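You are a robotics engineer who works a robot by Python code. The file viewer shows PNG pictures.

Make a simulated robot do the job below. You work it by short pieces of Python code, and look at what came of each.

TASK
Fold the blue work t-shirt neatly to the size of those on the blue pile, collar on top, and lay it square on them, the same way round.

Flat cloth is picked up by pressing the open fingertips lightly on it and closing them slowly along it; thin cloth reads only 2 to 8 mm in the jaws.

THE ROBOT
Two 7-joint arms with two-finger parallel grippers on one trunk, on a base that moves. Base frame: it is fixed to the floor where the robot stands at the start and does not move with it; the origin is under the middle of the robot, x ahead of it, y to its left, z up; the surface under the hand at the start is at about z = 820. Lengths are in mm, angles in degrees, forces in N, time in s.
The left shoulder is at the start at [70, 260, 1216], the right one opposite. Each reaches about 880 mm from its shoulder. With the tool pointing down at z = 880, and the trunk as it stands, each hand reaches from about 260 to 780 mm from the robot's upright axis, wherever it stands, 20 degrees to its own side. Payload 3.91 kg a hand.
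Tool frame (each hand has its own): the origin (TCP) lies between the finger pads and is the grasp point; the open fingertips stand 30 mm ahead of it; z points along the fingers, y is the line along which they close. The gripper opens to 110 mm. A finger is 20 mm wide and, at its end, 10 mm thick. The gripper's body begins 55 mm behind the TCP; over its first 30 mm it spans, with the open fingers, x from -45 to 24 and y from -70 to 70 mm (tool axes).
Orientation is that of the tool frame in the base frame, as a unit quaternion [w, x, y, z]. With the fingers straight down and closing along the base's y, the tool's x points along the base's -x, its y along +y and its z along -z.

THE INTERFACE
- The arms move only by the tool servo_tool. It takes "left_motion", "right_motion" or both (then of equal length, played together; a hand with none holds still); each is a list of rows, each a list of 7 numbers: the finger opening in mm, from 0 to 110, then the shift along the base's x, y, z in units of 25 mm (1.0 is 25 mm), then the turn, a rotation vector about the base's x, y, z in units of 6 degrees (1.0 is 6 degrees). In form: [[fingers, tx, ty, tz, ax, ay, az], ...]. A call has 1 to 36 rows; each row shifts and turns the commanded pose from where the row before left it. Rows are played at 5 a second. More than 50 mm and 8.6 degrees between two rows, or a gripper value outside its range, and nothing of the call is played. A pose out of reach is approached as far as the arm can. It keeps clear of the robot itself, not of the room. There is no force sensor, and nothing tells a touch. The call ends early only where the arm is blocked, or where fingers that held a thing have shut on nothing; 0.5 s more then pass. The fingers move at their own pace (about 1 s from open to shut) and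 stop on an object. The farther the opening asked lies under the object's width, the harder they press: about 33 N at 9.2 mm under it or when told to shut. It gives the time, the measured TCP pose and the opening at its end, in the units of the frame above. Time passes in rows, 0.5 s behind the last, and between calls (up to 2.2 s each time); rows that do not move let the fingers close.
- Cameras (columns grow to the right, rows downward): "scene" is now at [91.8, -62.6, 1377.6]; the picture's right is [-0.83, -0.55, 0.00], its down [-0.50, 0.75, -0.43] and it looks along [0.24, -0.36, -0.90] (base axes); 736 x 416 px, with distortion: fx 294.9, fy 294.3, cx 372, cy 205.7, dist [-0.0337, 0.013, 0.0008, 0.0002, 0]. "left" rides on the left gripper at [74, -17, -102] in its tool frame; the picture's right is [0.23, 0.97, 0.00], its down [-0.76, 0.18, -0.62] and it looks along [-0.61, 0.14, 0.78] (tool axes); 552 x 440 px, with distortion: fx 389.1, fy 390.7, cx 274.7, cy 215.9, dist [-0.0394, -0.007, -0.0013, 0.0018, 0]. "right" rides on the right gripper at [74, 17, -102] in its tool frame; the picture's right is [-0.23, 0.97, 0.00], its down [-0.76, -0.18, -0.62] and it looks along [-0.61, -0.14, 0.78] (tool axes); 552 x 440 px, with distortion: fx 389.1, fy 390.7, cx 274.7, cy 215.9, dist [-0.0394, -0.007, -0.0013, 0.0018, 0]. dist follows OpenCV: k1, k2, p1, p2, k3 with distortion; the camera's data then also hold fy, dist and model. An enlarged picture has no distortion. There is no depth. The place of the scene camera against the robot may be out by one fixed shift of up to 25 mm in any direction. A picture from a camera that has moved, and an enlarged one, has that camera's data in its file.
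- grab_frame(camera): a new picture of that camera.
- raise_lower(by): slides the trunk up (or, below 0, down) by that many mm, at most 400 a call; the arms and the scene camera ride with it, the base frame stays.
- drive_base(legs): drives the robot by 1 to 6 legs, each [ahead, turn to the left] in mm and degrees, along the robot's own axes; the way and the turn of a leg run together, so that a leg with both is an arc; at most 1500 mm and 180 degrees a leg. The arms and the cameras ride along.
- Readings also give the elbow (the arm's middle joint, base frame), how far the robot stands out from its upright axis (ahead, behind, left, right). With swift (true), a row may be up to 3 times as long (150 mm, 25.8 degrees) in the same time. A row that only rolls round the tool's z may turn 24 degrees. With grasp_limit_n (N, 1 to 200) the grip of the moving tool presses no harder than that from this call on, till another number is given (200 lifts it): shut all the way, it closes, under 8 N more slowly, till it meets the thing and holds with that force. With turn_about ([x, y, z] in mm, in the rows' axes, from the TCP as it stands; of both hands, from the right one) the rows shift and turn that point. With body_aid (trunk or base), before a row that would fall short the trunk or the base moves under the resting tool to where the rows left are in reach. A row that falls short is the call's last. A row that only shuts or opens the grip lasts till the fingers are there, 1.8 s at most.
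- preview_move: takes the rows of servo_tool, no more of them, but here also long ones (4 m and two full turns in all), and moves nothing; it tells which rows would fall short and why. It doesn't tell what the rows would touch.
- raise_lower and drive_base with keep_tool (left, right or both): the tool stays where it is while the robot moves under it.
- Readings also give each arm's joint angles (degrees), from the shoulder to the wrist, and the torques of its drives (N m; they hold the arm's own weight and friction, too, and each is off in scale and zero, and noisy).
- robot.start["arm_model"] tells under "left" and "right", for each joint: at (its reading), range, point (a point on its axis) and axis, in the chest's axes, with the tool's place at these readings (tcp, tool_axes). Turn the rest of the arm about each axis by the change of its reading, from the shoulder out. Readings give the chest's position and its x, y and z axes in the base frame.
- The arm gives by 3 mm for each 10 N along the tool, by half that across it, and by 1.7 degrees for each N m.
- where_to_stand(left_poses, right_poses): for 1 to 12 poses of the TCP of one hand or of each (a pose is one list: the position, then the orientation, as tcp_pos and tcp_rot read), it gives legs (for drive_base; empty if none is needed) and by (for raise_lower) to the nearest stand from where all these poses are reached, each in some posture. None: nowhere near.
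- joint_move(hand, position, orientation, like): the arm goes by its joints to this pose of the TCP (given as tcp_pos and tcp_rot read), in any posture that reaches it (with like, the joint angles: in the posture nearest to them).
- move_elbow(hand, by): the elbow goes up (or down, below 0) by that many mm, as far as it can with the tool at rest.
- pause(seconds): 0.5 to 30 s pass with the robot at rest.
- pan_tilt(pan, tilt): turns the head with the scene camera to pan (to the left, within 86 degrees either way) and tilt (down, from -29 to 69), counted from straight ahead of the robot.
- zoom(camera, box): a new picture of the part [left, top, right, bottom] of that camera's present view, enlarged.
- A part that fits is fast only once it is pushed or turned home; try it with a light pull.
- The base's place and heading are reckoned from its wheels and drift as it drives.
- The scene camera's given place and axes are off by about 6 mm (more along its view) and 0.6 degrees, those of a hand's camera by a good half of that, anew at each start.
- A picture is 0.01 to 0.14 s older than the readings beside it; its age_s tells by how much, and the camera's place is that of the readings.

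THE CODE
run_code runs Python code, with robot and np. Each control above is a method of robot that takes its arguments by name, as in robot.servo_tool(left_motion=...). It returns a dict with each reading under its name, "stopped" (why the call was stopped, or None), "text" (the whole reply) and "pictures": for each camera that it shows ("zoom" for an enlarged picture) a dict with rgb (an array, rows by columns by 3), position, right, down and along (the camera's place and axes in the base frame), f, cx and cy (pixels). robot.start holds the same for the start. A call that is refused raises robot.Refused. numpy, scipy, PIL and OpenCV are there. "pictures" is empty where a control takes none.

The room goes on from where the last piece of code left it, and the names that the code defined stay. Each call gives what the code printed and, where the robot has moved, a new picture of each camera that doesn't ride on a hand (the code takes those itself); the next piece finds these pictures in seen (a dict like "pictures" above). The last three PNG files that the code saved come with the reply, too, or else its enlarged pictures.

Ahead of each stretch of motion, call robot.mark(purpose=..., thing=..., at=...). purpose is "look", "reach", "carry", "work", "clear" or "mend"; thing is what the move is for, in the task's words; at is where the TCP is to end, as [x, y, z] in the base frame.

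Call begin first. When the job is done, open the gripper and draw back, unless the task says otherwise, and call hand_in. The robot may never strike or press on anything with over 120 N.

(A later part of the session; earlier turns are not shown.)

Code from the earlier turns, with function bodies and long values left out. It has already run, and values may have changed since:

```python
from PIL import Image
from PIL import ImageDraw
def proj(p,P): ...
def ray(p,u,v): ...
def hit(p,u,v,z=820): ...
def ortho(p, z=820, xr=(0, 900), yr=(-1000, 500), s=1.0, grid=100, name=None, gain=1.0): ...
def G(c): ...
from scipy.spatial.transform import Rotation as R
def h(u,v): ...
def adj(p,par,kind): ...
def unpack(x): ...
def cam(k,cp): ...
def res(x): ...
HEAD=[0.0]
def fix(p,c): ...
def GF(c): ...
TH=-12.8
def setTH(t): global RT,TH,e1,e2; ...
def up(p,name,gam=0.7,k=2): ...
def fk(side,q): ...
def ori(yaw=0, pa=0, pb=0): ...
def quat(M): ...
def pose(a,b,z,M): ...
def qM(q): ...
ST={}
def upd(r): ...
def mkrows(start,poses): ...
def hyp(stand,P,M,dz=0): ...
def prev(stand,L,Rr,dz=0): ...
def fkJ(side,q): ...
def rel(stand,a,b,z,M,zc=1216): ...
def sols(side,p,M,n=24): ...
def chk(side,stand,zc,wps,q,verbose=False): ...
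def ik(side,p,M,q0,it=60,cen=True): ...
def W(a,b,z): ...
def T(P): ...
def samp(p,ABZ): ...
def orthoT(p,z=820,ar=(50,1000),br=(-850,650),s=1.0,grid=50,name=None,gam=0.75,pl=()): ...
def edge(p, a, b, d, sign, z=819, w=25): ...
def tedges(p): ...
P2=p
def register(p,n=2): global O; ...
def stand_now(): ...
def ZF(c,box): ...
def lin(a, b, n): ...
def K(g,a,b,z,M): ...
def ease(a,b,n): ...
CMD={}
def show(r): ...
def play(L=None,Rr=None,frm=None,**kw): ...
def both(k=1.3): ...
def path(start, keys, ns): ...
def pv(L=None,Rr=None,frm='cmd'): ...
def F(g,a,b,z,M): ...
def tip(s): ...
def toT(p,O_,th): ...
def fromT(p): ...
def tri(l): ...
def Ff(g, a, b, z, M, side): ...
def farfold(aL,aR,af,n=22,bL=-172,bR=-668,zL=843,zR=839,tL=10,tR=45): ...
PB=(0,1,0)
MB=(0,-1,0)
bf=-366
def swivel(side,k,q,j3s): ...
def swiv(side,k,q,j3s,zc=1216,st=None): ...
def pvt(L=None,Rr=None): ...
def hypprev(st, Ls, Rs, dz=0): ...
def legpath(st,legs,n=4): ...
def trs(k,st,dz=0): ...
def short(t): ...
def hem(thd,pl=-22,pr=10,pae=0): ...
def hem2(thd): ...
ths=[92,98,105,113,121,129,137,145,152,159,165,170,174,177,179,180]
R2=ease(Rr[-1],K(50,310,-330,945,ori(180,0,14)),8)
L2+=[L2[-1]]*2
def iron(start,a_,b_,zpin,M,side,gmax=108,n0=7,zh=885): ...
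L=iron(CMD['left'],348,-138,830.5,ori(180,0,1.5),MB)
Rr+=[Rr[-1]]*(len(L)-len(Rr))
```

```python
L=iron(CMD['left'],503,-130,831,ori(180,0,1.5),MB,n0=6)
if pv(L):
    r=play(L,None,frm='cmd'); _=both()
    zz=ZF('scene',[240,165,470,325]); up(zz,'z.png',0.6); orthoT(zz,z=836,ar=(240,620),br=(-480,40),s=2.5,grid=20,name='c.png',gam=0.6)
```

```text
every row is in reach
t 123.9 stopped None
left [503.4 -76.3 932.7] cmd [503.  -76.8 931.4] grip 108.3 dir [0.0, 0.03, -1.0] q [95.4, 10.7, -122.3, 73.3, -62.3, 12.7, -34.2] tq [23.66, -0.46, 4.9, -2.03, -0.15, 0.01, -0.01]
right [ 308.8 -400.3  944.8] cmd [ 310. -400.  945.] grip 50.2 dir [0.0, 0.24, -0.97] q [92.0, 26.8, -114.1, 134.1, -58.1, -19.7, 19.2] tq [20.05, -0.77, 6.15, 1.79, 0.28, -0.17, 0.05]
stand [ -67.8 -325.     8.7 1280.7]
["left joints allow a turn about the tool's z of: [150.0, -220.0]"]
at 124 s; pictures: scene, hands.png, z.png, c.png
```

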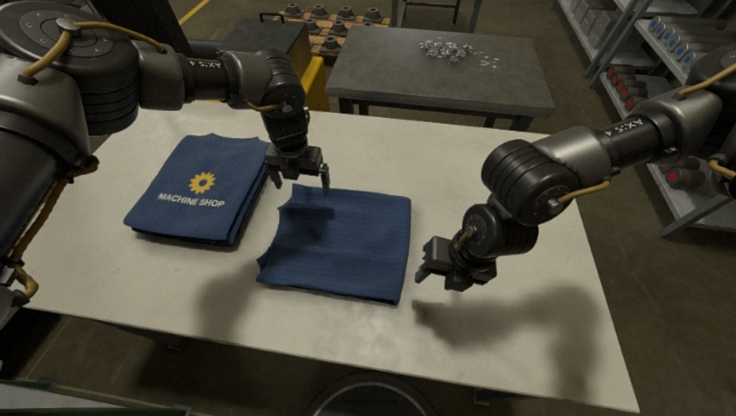

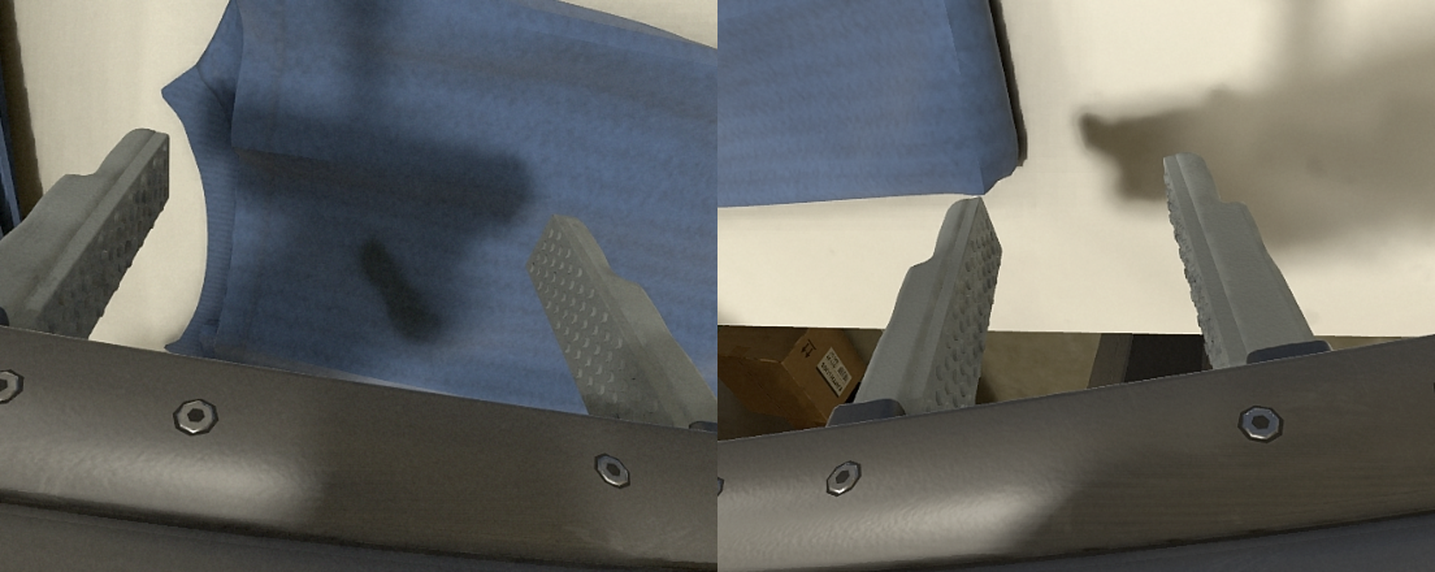

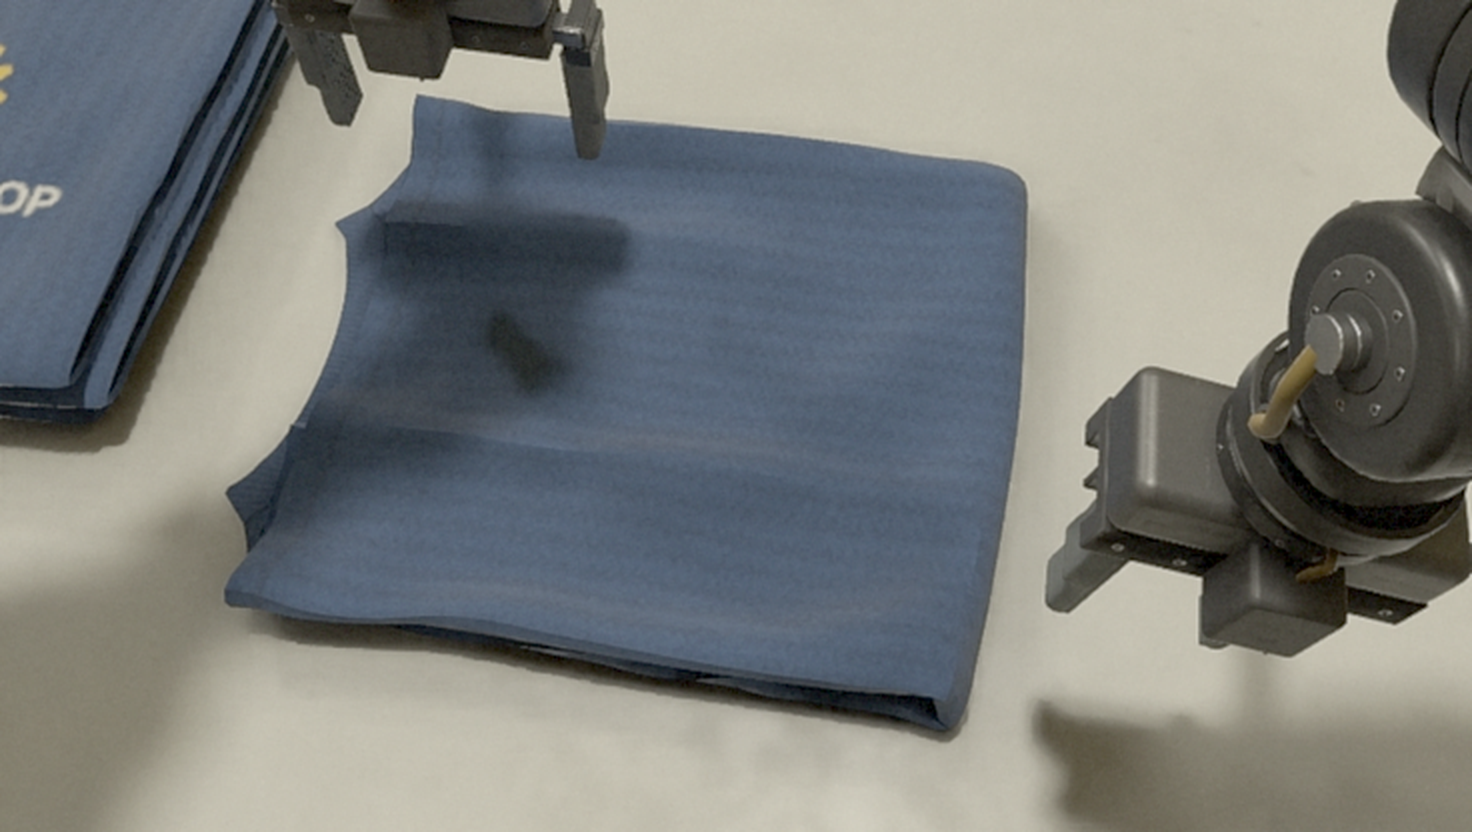

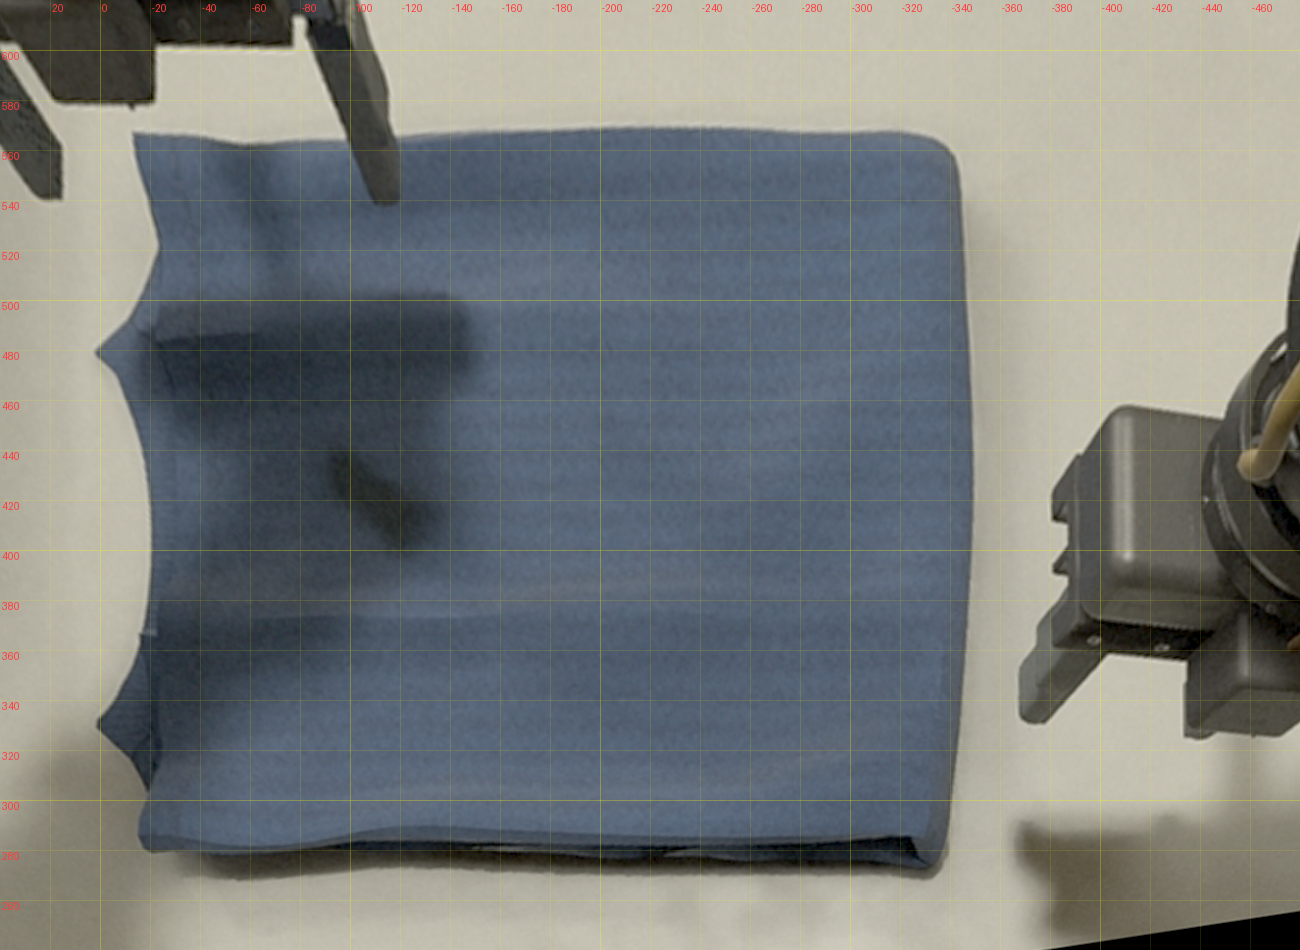

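```python
def chk2(side,st,zc,ks,q,v=False):
    out=[]
    for k in ks:
        P_,M_=hyp(st,k[1],k[2]); 
        P_,M_=(lambda Rz:(Rz@(k[1]-W(st[0],st[1],0))-[0,0,zc],Rz@k[2]))(R.from_euler('z',-(st[2]+TH),degrees=True).as_matrix())
        q,e,mg,P=ik(side,P_,M_,q,50); out.append('%d/%d'%(e,mg))
        if v: print(np.round(q),round(e),np.round(P[3]))
    return ' '.join(out)
qL=ST['r']['left_joint angles']; qR=ST['r']['right_joint angles']
pickL=[Ff(52,526,-314,900,ori(180,0,11),PB),Ff(52,526,-314,830,ori(180,0,11.5),PB),Ff(12,526,-314,830,ori(180,0,20),PB)]
pickR=[Ff(52,314,-310,900,ori(180,0,11),PB),Ff(52,314,-310,830,ori(180,0,11.5),PB),Ff(12,314,-310,830,ori(180,0,20),PB)]
for st in ((-68,-325,8.7),(-68,-325,-10),(-68,-325,-20),(-30,-326,-10),(-30,-328,-18),(-10,-328,-12)):
    print(st,'L',chk2('left',st,1280,pickL,qL),'R',chk2('right',st,1280,pickR,qR))
def lay(a_,z_,pa): return [F(0,a_,217+s*106,z_,ori(270,pa)) for s in (1,-1)]
for pe in (45,25):
  ks=[lay(600,1235,55),lay(760,1225,70),lay(740,1165,65),lay(560,1050,50),lay(378,885,pe)]
  for st in ((-90,30,10),(-130,30,10),(-90,-40,15),(-50,-80,20),(-50,-120,28),(-10,-160,30),(-10,-200,38)):
    print(pe,st,'L',chk2('left',st,1280,[k[0] for k in ks],[110,30,-120,110,-40,0,70]),'R',chk2('right',st,1280,[k[1] for k in ks],[110,30,-120,110,-40,0,-100]))
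print(T(hit(P2,*h(362,815),0)) , 'old frame only; rough')
```

```text
(-68, -325, 8.7) L 42/0 31/0 31/0 R 0/19 0/23 0/27
(-68, -325, -10) L 0/13 0/12 0/6 R 0/20 0/21 0/26
(-68, -325, -20) L 0/15 0/15 0/11 R 0/10 0/11 0/15
(-30, -326, -10) L 0/15 0/14 0/10 R 0/19 0/20 0/25
(-30, -328, -18) L 0/16 0/16 0/12 R 0/12 0/13 0/18
(-10, -328, -12) L 0/16 0/15 0/11 R 0/16 0/18 0/23
45 (-90, 30, 10) L 0/26 0/41 0/43 0/29 0/18 R 0/15 0/22 0/23 0/12 12/0
45 (-130, 30, 10) L 0/28 0/33 0/36 0/31 0/25 R 0/15 0/16 0/19 0/14 0/0
45 (-90, -40, 15) L 0/30 0/37 0/39 0/34 0/24 R 0/12 0/18 0/19 0/10 17/0
45 (-50, -80, 20) L 0/32 0/37 0/40 0/35 0/24 R 0/10 0/18 0/19 0/0 1/0
45 (-50, -120, 28) L 0/36 0/14 0/22 0/39 0/34 R 0/10 0/11 0/11 0/8 28/0
45 (-10, -160, 30) L 0/36 0/27 0/30 0/38 0/33 R 0/6 0/8 0/8 0/3 47/0
45 (-10, -200, 38) L 0/38 29/8 18/8 0/44 0/46 R 0/7 0/6 0/6 0/6 36/0
25 (-90, 30, 10) L 0/26 0/41 0/43 0/29 0/22 R 0/15 0/22 0/23 0/12 0/10
25 (-130, 30, 10) L 0/28 0/33 0/36 0/31 0/23 R 0/15 0/16 0/19 0/14 0/14
25 (-90, -40, 15) L 0/30 0/37 0/39 0/34 0/25 R 0/12 0/18 0/19 0/10 0/7
25 (-50, -80, 20) L 0/32 0/37 0/40 0/35 0/26 R 0/10 0/18 0/19 0/0 8/0
25 (-50, -120, 28) L 0/36 0/14 0/22 0/39 0/28 R 0/10 0/11 0/11 0/8 0/5
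25 (-10, -160, 30) L 0/36 0/27 0/30 0/38 0/29 R 0/6 0/8 0/8 0/3 0/0
25 (-10, -200, 38) L 0/38 29/8 18/8 0/44 0/30 R 0/7 0/6 0/6 0/6 0/3
[-39.1 437.2   0. ] old frame only; rough
at 124 s; pictures: none, as the robot has not moved
```

```python
robot.mark(purpose="reach",thing="fold of the folded blue work t-shirt",at=[float(v) for v in W(526,-340,860)])
r=upd(robot.drive_base(legs=[[25,-21]],keep_tool='right')); CMD.clear(); print(r['stopped'])
HEAD[0]=r['robot x, y, heading'][2]; p=GF('scene'); register(p); show(r)
La=ease(ST['left'],Ff(54,526,-314,885,ori(180,0,11),PB),6); Ra=ease(ST['right'],Ff(54,314,-310,885,ori(180,0,11),PB),6)
if pv(La+[Ff(54,526,-314,828,ori(180,0,11),PB)],Ra+[Ff(54,314,-310,828,ori(180,0,11),PB)],frm='st'):
    r=play(La,Ra); a,b=both()
    orthoT(a,z=835,ar=(440,600),br=(-410,-250),s=5,grid=10,name='a.png'); orthoT(b,z=835,ar=(240,400),br=(-410,-250),s=5,grid=10,name='b.png')
```

```text
None
reg [-10.7  -2.8   0. ] -11.89 22 12 13 med 0.46
t 128.0 stopped None
left [ 581.8 -294.9  932.3] cmd None grip 108.3 dir [0.01, 0.03, -1.0] q [95.0, 10.6, -122.1, 72.8, -62.6, 12.8, -34.9] tq [23.8, 0.5, 5.39, -1.44, -0.02, -0.17, 0.08]
right [ 312.  -396.4  944.5] cmd None grip 50.2 dir [-0.0, 0.24, -0.97] q [90.6, 5.8, -109.5, 118.6, -58.5, -10.3, 7.0] tq [20.8, -0.05, 7.32, 1.6, 0.37, -0.11, 0.04]
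stand [ -40.1 -321.2  -12.4 1282.9]
every row is in reach
t 129.8 stopped None
left [ 525.4 -346.1  909.5] cmd [ 526.  -346.2  909.3] grip 53.6 dir [0.0, 0.19, -0.98] q [91.1, -1.4, -120.9, 69.9, -72.0, 10.2, -5.8] tq [23.76, 0.4, 4.93, -1.48, -0.36, -0.07, -0.01]
right [ 314.6 -342.   909.4] cmd [ 314.  -342.2  909.3] grip 53.2 dir [0.0, 0.19, -0.98] q [86.6, -5.1, -111.2, 108.3, -60.2, -11.2, 7.8] tq [21.05, -1.51, 7.36, 0.84, 0.14, -0.02, 0.03]
stand [ -39.9 -320.9  -12.4 1283.5]
["left joints allow a turn about the tool's z of: [180.0, -180.0]", "right joints allow a turn about the tool's z of: [170.0, -190.0]"]
at 130 s; pictures: scene, hands.png, a.png, b.png
```

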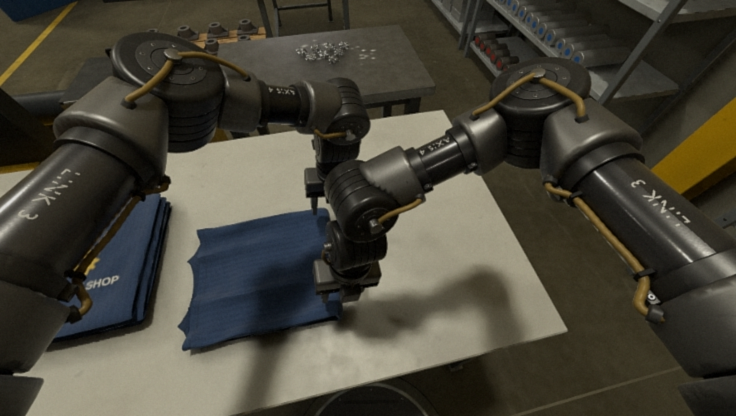

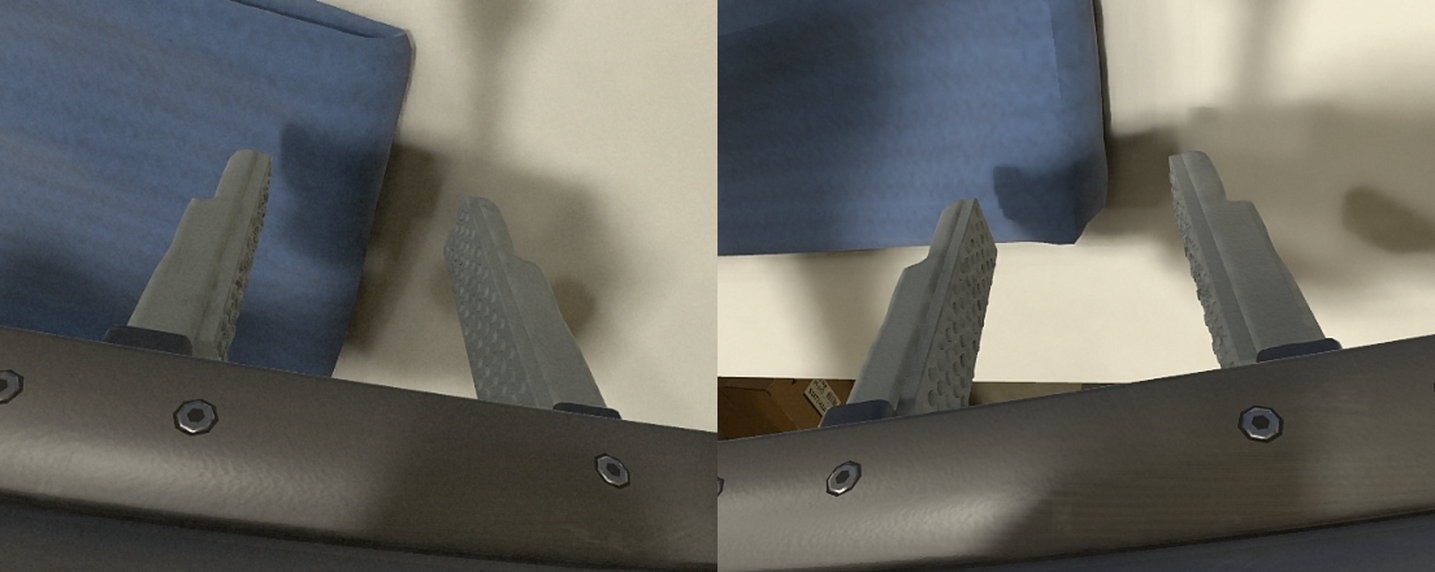

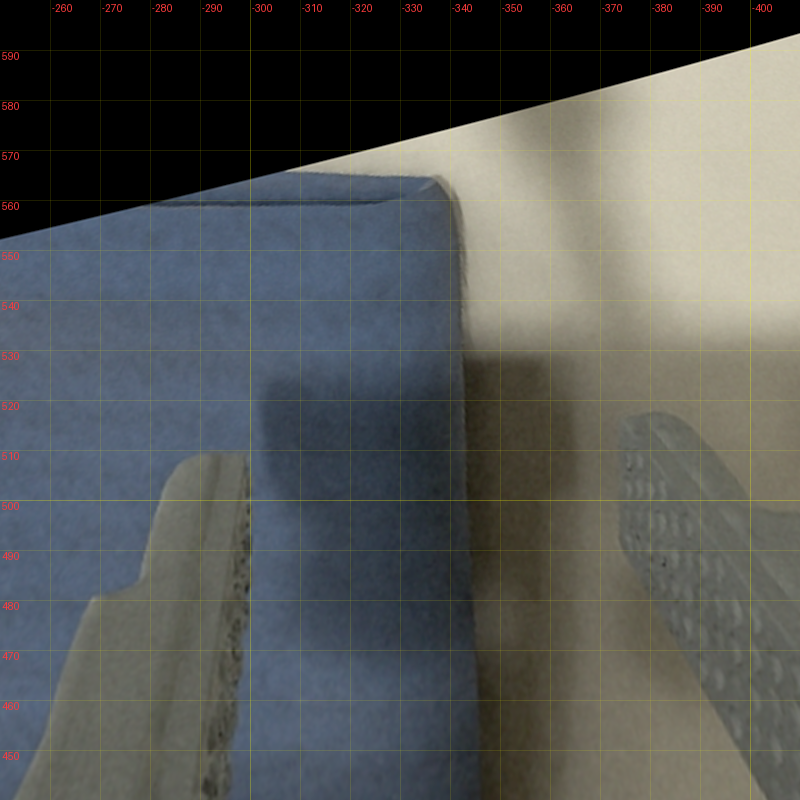

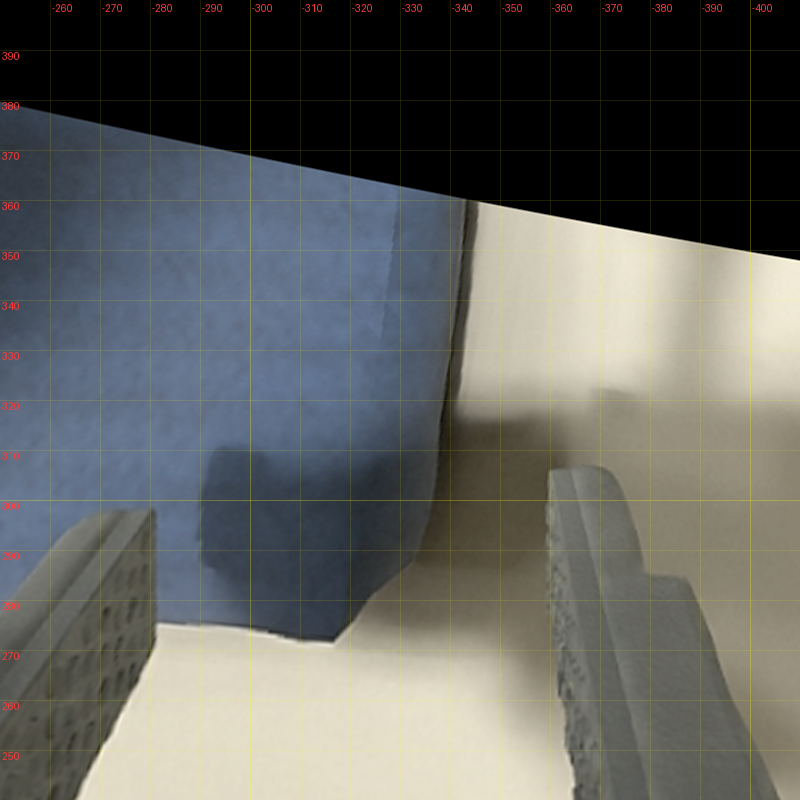

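```python
def pk(a_,b_,g,z=829.0):
    ge=max(g,14); pb=min(18,np.degrees(np.arcsin(10.2/ge))); k=Ff(ge,a_,b_,z,ori(180,0,pb),PB); return (g,)+k[1:]
seqs=[]
for s,a_,b_ in (('left',527,-313),('right',318,-310)):
    l=path(CMD[s],[pk(a_,b_,54,845),pk(a_,b_,54)],[3,4]); l+=[l[-1]]
    l+=[pk(a_,b_,g) for g in (49,44,39,34,29,24,19,14,0,0,0)]; seqs.append(l)
if pv(*seqs):
    robot.mark(purpose="reach",thing="fold of the folded blue work t-shirt",at=[float(v) for v in seqs[0][-1][1]])
    r=play(*seqs,frm='cmd'); a,b=both(); up(ZF('scene',[170,190,400,360]),'z.png',0.6)
```

```text
every row is in reach
t 134.4 stopped None
left [ 525.6 -329.4  858.6] cmd [ 527.  -328.9  855.4] grip 8.4 dir [-0.0, 0.32, -0.95] q [84.8, -7.4, -127.5, 57.5, -73.9, 11.5, -10.5] tq [20.2, -0.35, 2.75, -1.59, 0.04, -0.33, 0.02]
right [ 317.4 -325.6  858.9] cmd [ 318.  -325.9  855.4] grip 8.4 dir [0.0, 0.32, -0.95] q [78.9, -2.3, -114.3, 102.9, -50.0, -16.1, -3.2] tq [18.23, -1.74, 4.93, 1.23, -0.32, -0.19, 0.02]
stand [ -41.8 -321.3  -12.4 1282.4]
["left joints allow a turn about the tool's z of: [170.0, -190.0]", "right joints allow a turn about the tool's z of: [180.0, -180.0]"]
at 135 s; pictures: scene, hands.png, z.png
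```

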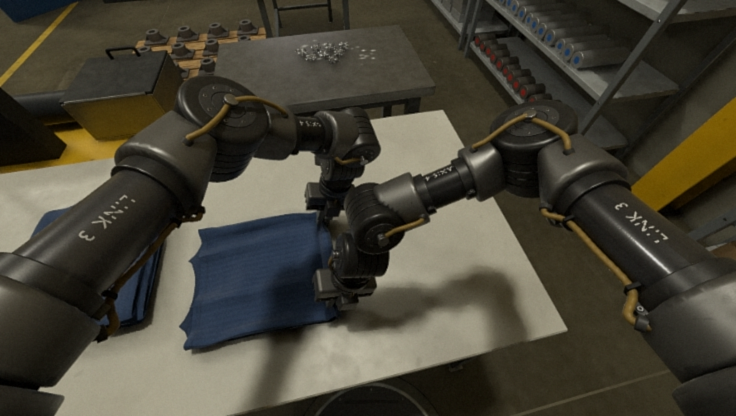

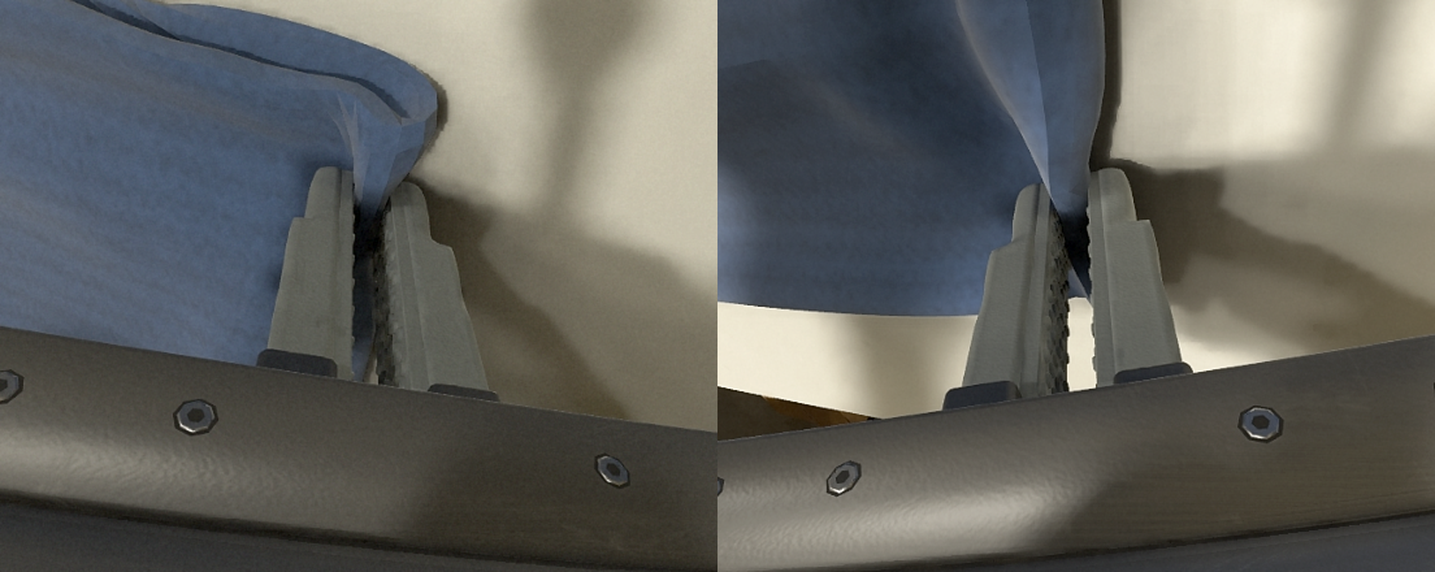

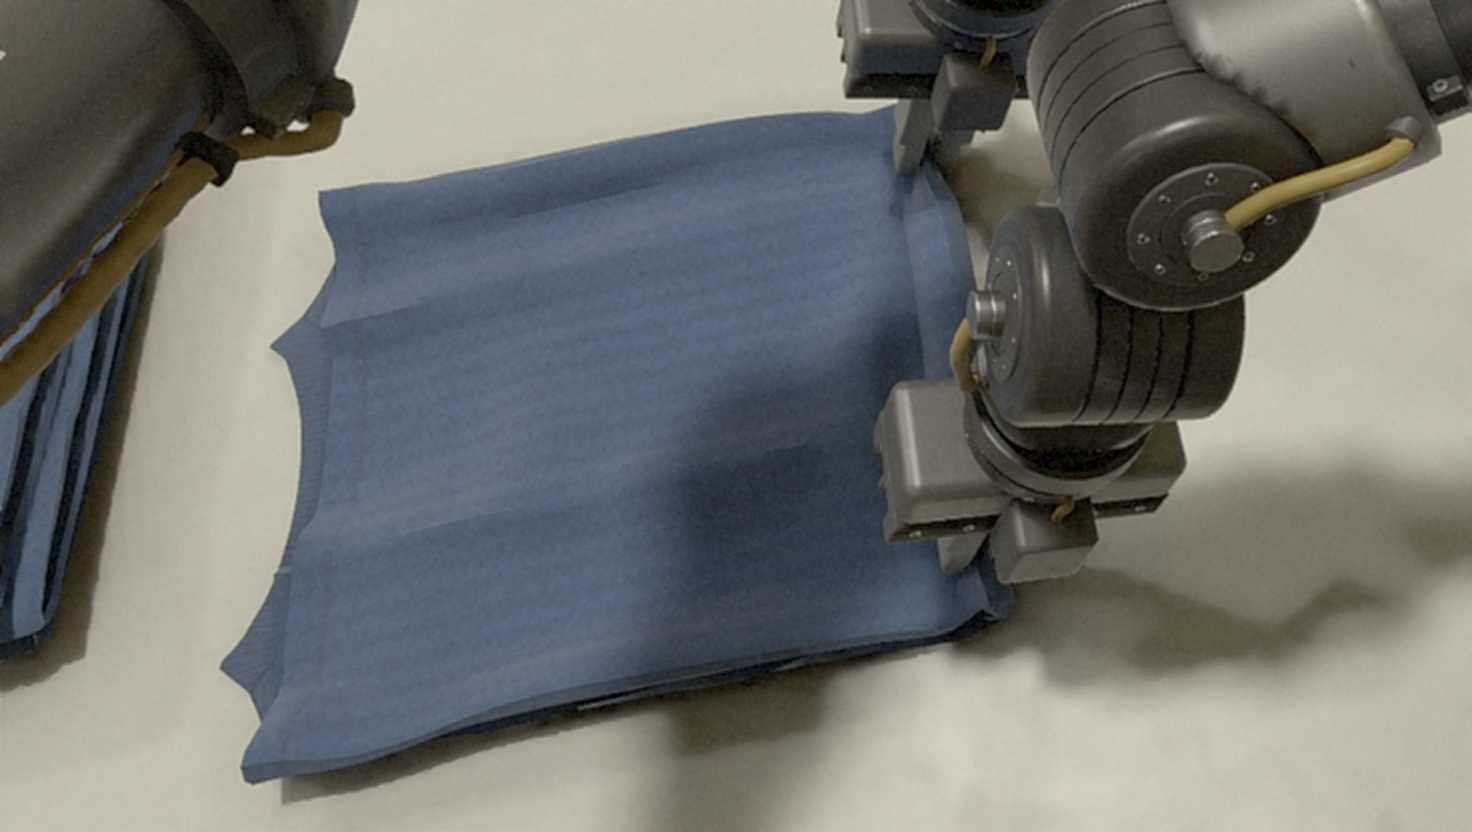

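```python
def pair(ca,cb,z,psi,tau,hw=104.5,g=0):
    M=RT@R.from_euler('z',psi,degrees=True).as_matrix()@RT.T@ori(180,0,-tau); d=np.array([np.cos(np.radians(psi)),np.sin(np.radians(psi))])*hw
    return F(g,ca+d[0],cb+d[1],z,M),F(g,ca-d[0],cb-d[1],z,M)
from scipy.interpolate import PchipInterpolator as PI
def ppath(keys,ns):
    t=np.r_[0,np.cumsum(ns)]; V=PI(t,np.array(keys,float))(np.arange(1,t[-1]+1)); P=[pair(*v) for v in V]; return [x[0] for x in P],[x[1] for x in P]
print(tip('left'),tip('right'))
keys=[(422.5,-318,829,0.8,-18),(423,-312,850,0.8,-16),(430,-285,950,3,-5),(455,-280,1075,22,15),(485,-330,1190,58,35),(497,-380,1240,76,44),(498,-386,1244,77.6,45)]
L,Rr=ppath(keys,[2,5,6,7,4,2])
if pv(L,Rr):
    robot.mark(purpose="carry",thing="folded blue work t-shirt",at=[float(v) for v in W(378,320,900)])
    r=play(L,Rr,frm='cmd'); a,b=both(); up(GF('scene'),'z.png',0.6)
```

```text
[ 525.6 -320.   830.1] [ 317.5 -316.1  830.4]
right hand would fall short: row 12, 13, 14 (row 12: the arm would meet the robot's body; short by 9.0 mm and 2.0 degrees; another posture of the arm reaches the last pose; with body_aid the robot looks for a place from which the rows are in reach)
at 137 s; pictures: scene
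```

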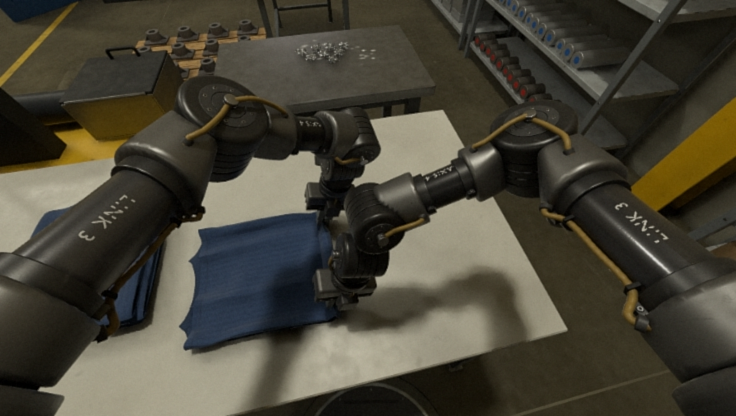

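```python
keys=[(422.5,-318,829,0.8,-18),(423,-314,850,0.8,-16),(435,-310,950,5,-8),(475,-335,1075,28,8),(510,-390,1190,60,30),(526,-425,1240,76,44),(527,-430,1244,77.6,45)]
L,Rr=ppath(keys,[2,5,6,7,4,2])
if pv(L,Rr):
    robot.mark(purpose="carry",thing="folded blue work t-shirt",at=[float(v) for v in W(378,320,900)])
    r=play(L,Rr,frm='cmd'); a,b=both(); up(GF('scene'),'z.png',0.6)
```

```text
every row is in reach
t 142.5 stopped None
left [ 529.5 -324.1 1265.1] cmd [ 528.7 -323.4 1265.2] grip 6.7 dir [0.69, -0.15, -0.71] q [135.7, 15.6, -112.2, 119.1, -70.3, -9.8, 101.7] tq [16.72, 1.75, 5.11, -4.28, -0.45, -0.88, 0.01]
right [ 484.5 -527.7 1265.3] cmd [ 483.8 -527.5 1265.2] grip 7.0 dir [0.69, -0.15, -0.71] q [139.6, 9.1, -117.4, 116.7, -63.8, -7.6, -75.4] tq [19.54, 1.39, 5.06, -4.56, -0.7, -0.84, -0.01]
stand [ -39.8 -321.4  -12.4 1282.6]
["left joints allow a turn about the tool's z of: [270.0, -70.0]", "right joints allow a turn about the tool's z of: [250.0, -100.0]"]
at 143 s; pictures: scene, hands.png, z.png
```

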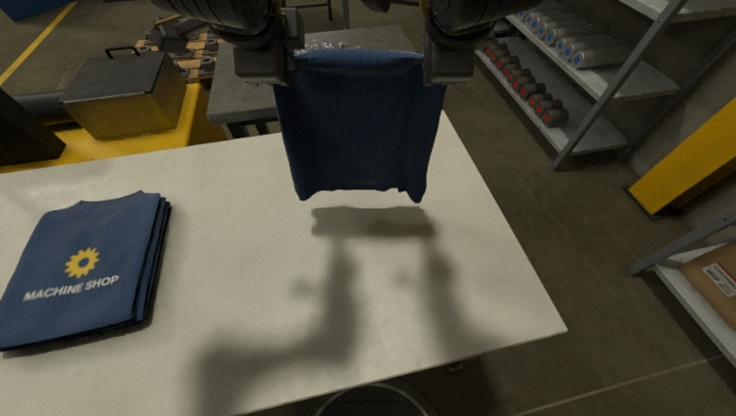

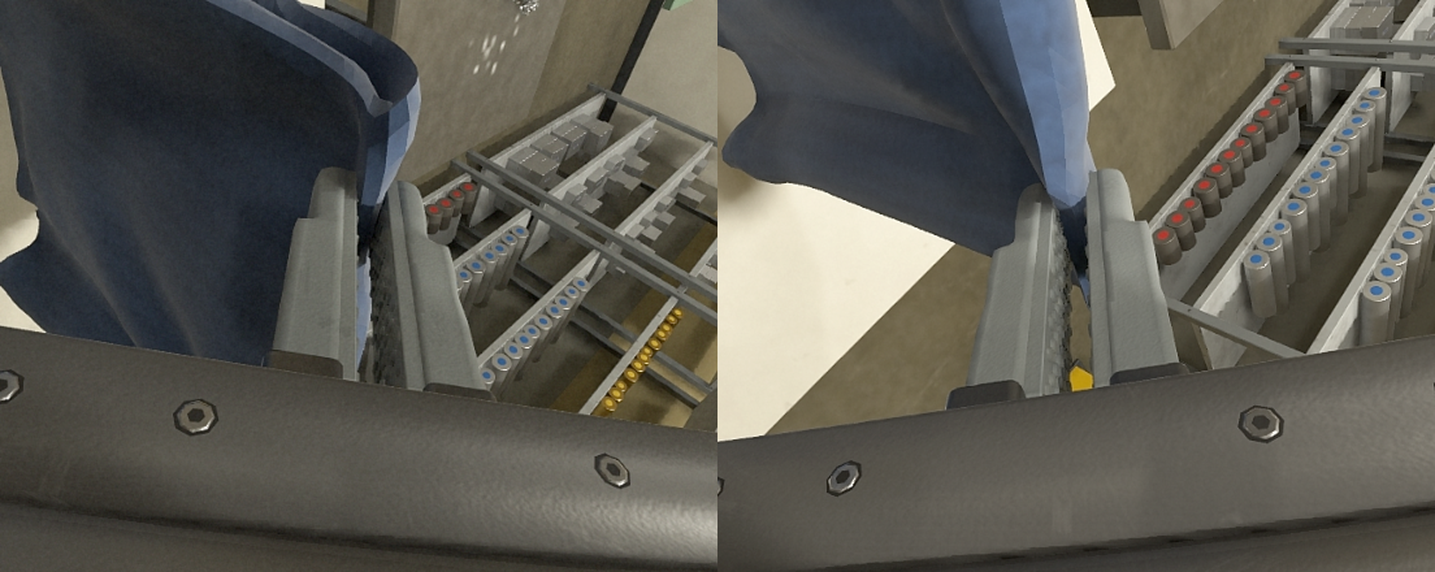

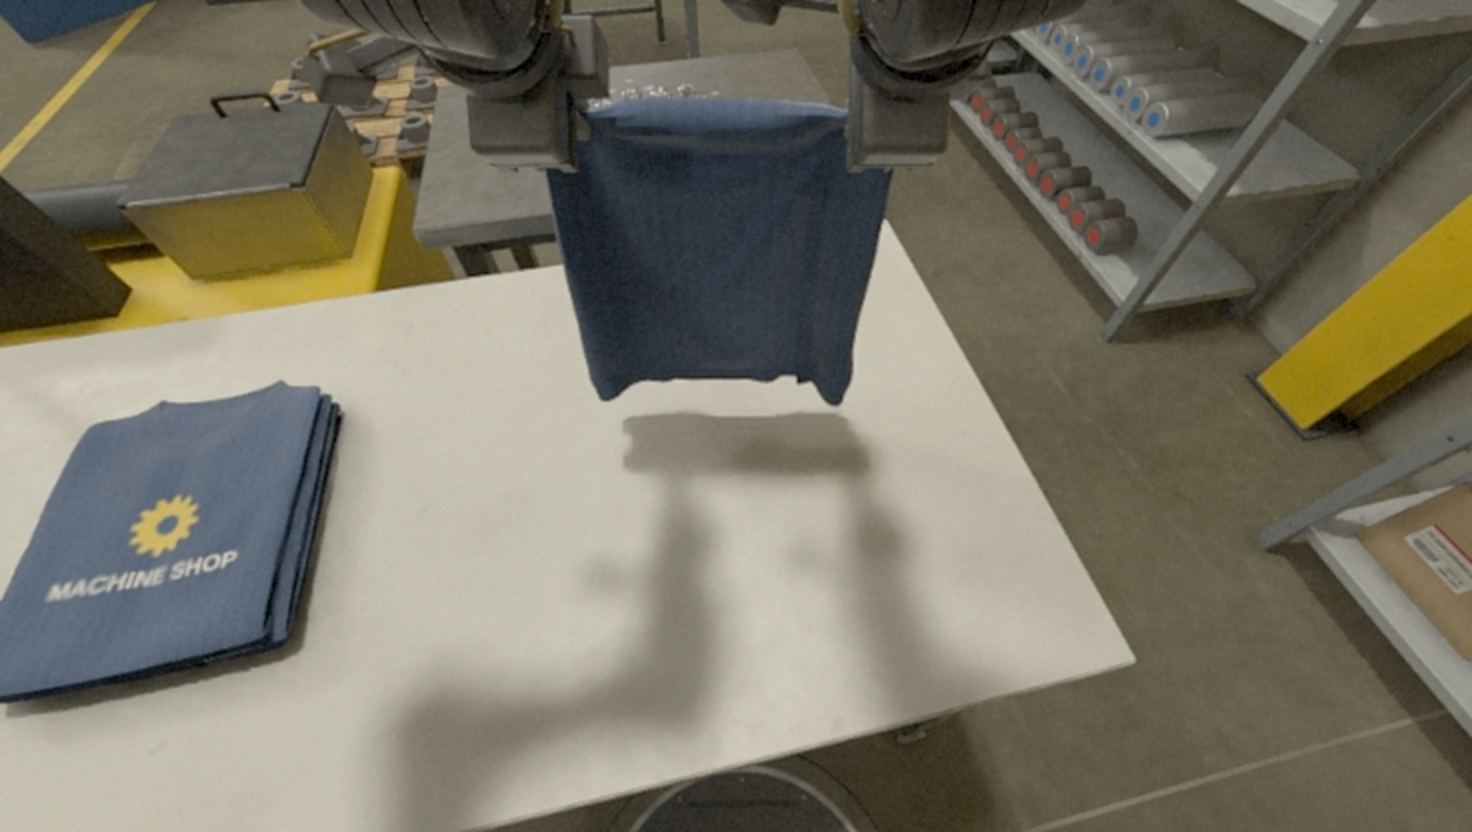

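```python
print(np.round(legpath(stand_now(),[(-61,-70),(-281,0),(0,93)],6)[-1]))
r=upd(robot.drive_base(legs=[[-61,-70],[-281,0],[0,93]])); CMD.clear(); print(r['stopped'])
HEAD[0]=r['robot x, y, heading'][2]; p=GF('scene'); show(r); up(p,'z.png',0.6); _=both()
orthoT(p,z=819,name='o.png',br=(-850,700),ar=(50,1000),s=0.9)
```

```text
[-116.   -1.   11.]
None
t 154.5 stopped None
left [ 402.6  221.2 1265.1] cmd None grip 6.5 dir [0.69, 0.14, -0.71] q [135.5, 15.7, -112.0, 119.0, -70.5, -9.8, 101.8] tq [17.14, 0.95, 4.83, -4.26, -0.55, -0.77, 0.11]
right [ 443.1   16.3 1265.2] cmd None grip 6.8 dir [0.69, 0.14, -0.71] q [139.5, 9.3, -117.3, 116.6, -63.8, -7.4, -75.7] tq [19.26, 2.3, 5.15, -3.88, -0.56, -0.89, -0.04]
stand [-120.3   -3.8   11.1 1282.6]
at 155 s; pictures: scene, z.png, hands.png, o.png
```

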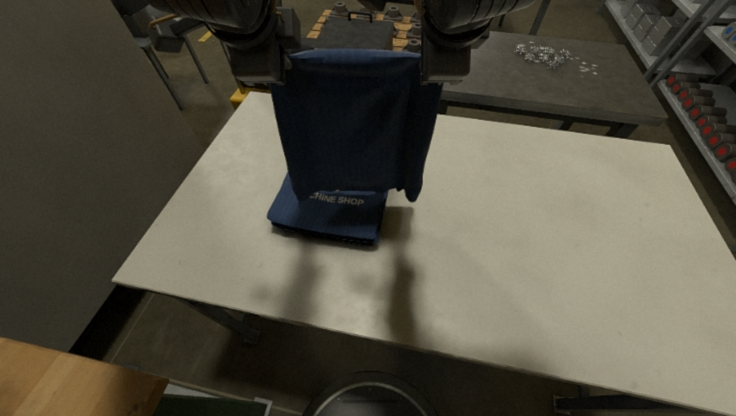

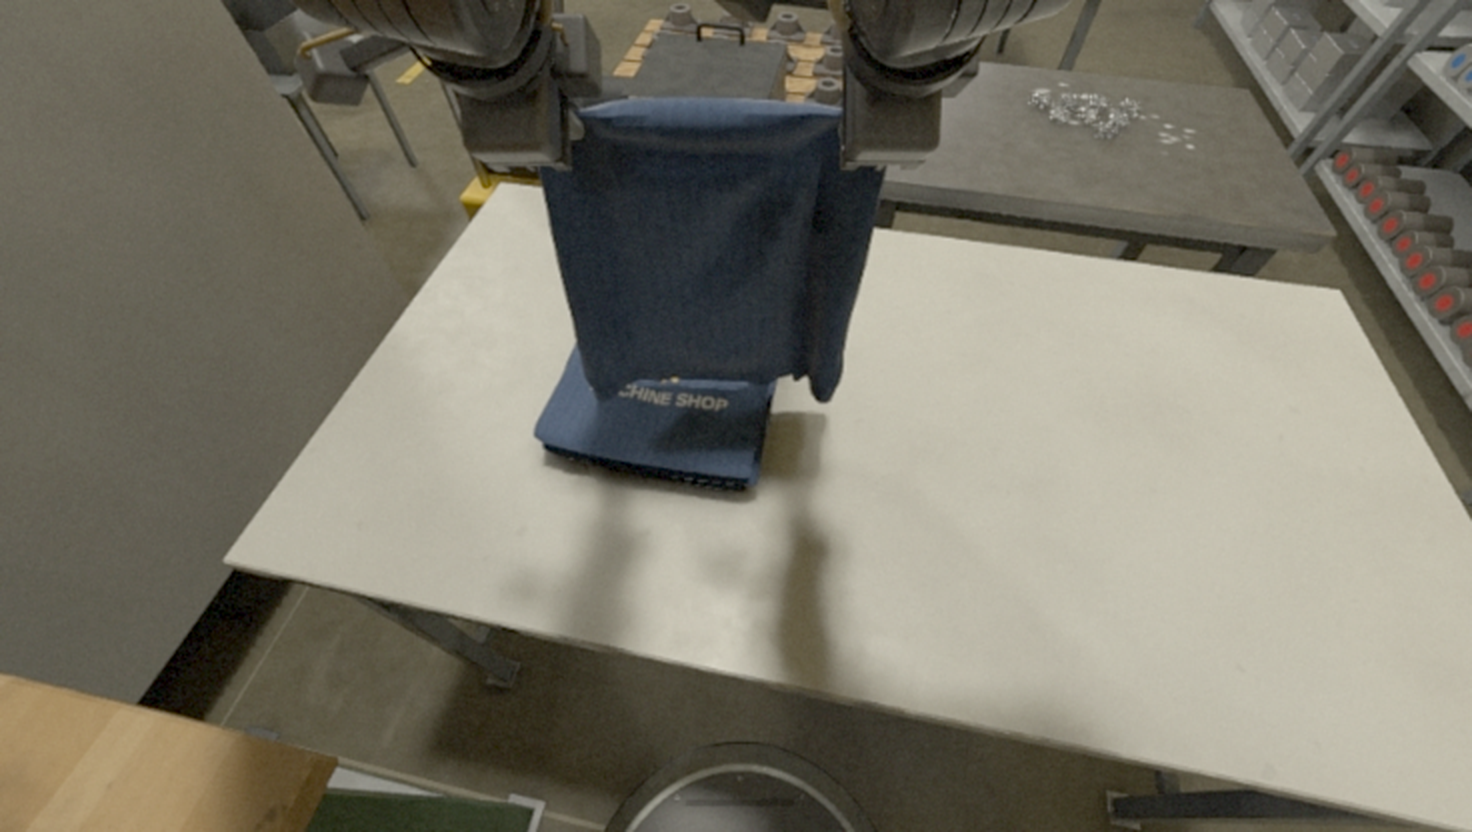

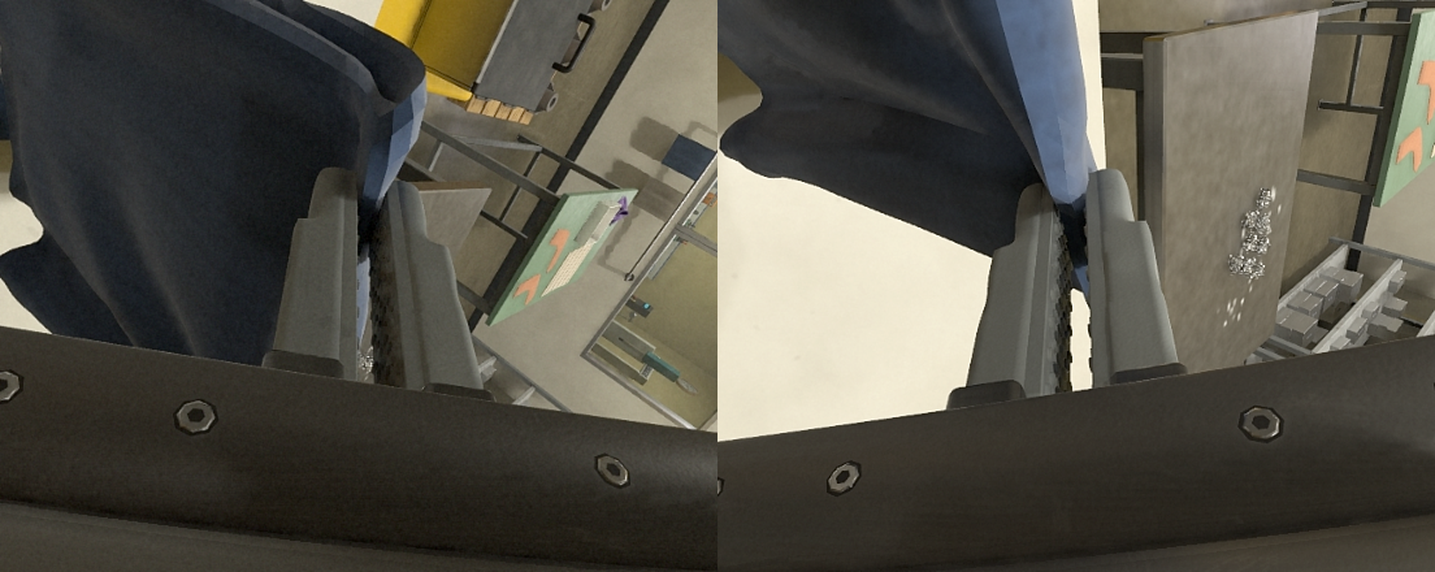

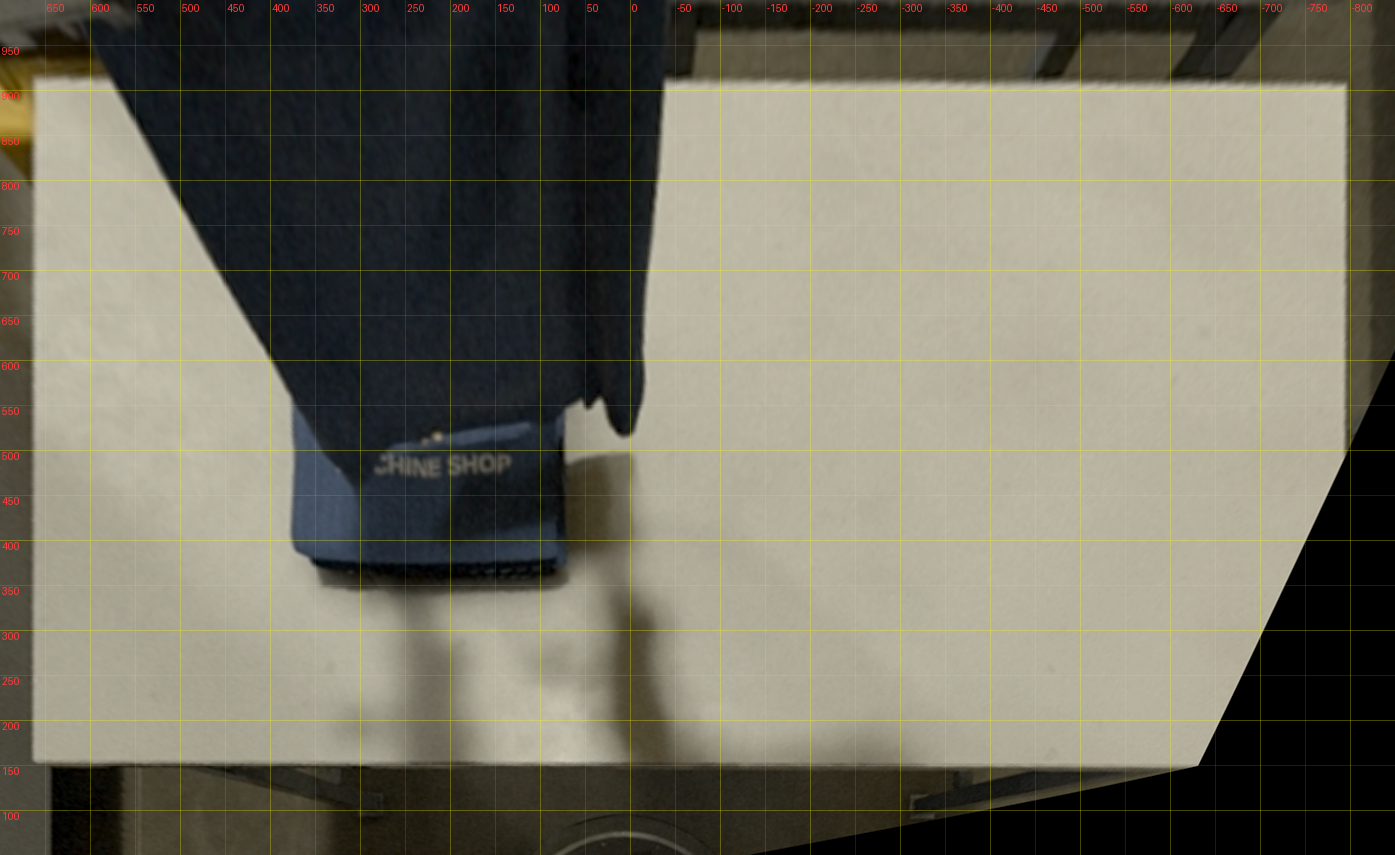

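```python
register(p); show(ST['r'])
zz=ZF('scene',[250,150,440,260]); orthoT(zz,z=864,ar=(300,520),br=(30,400),s=3,grid=10,name='a.png',gam=0.55)
tl,tr_=tip('left'),tip('right'); print(tl,tr_)
def vortho(p,tl,tr_,off=0,s=2,name='v.png'):
    c=(tl+tr_)/2; u=(tr_-tl); u[2]=0; u/=np.linalg.norm(u); nrm=np.array([-u[1],u[0],0])
    us=np.arange(-200,200,1/s); zs=np.arange(c[2]+40,c[2]-400,-1/s); Zs,Us=np.meshgrid(zs,us,indexing='ij')
    P=c+off*nrm+Us[...,None]*u; P[...,2]=Zs
    im,_=samp(p,P); I=Image.fromarray((255*(im/255.)**0.45).astype(np.uint8)); D=ImageDraw.Draw(I,'RGBA')
    for k in range(-200,200,20): D.line([((k+200)*s,0),((k+200)*s,I.height)],fill=(255,255,0,45)); D.text(((k+200)*s,0),str(k),fill=(255,60,60))
    for k in range(0,400,20): D.line([(0,(k+40)*s),(I.width,(k+40)*s)],fill=(255,255,0,45)); D.text((0,(k+40)*s),str(k),fill=(255,60,60))
    I.save(name)
vortho(ZF('scene',[240,30,480,220]),tl,tr_,0)
```

```text
reg [-10.    0.9   0. ] -12.16 20 8 28 med 0.45
t 154.5 stopped None
left [ 401.7  219.4 1265.1] cmd None grip 6.5 dir [0.69, 0.14, -0.71] q [135.5, 15.7, -112.0, 119.0, -70.5, -9.8, 101.8] tq [17.14, 0.95, 4.83, -4.26, -0.55, -0.77, 0.11]
right [ 443.1   14.6 1265.2] cmd None grip 6.8 dir [0.69, 0.14, -0.71] q [139.5, 9.3, -117.3, 116.6, -63.8, -7.4, -75.7] tq [19.26, 2.3, 5.15, -3.88, -0.56, -0.89, -0.04]
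stand [-120.2   -8.1   11.4 1282.6]
[ 422.4  223.6 1243.8] [ 463.9   18.8 1243.9]
at 158 s; pictures: a.png, v.png
```

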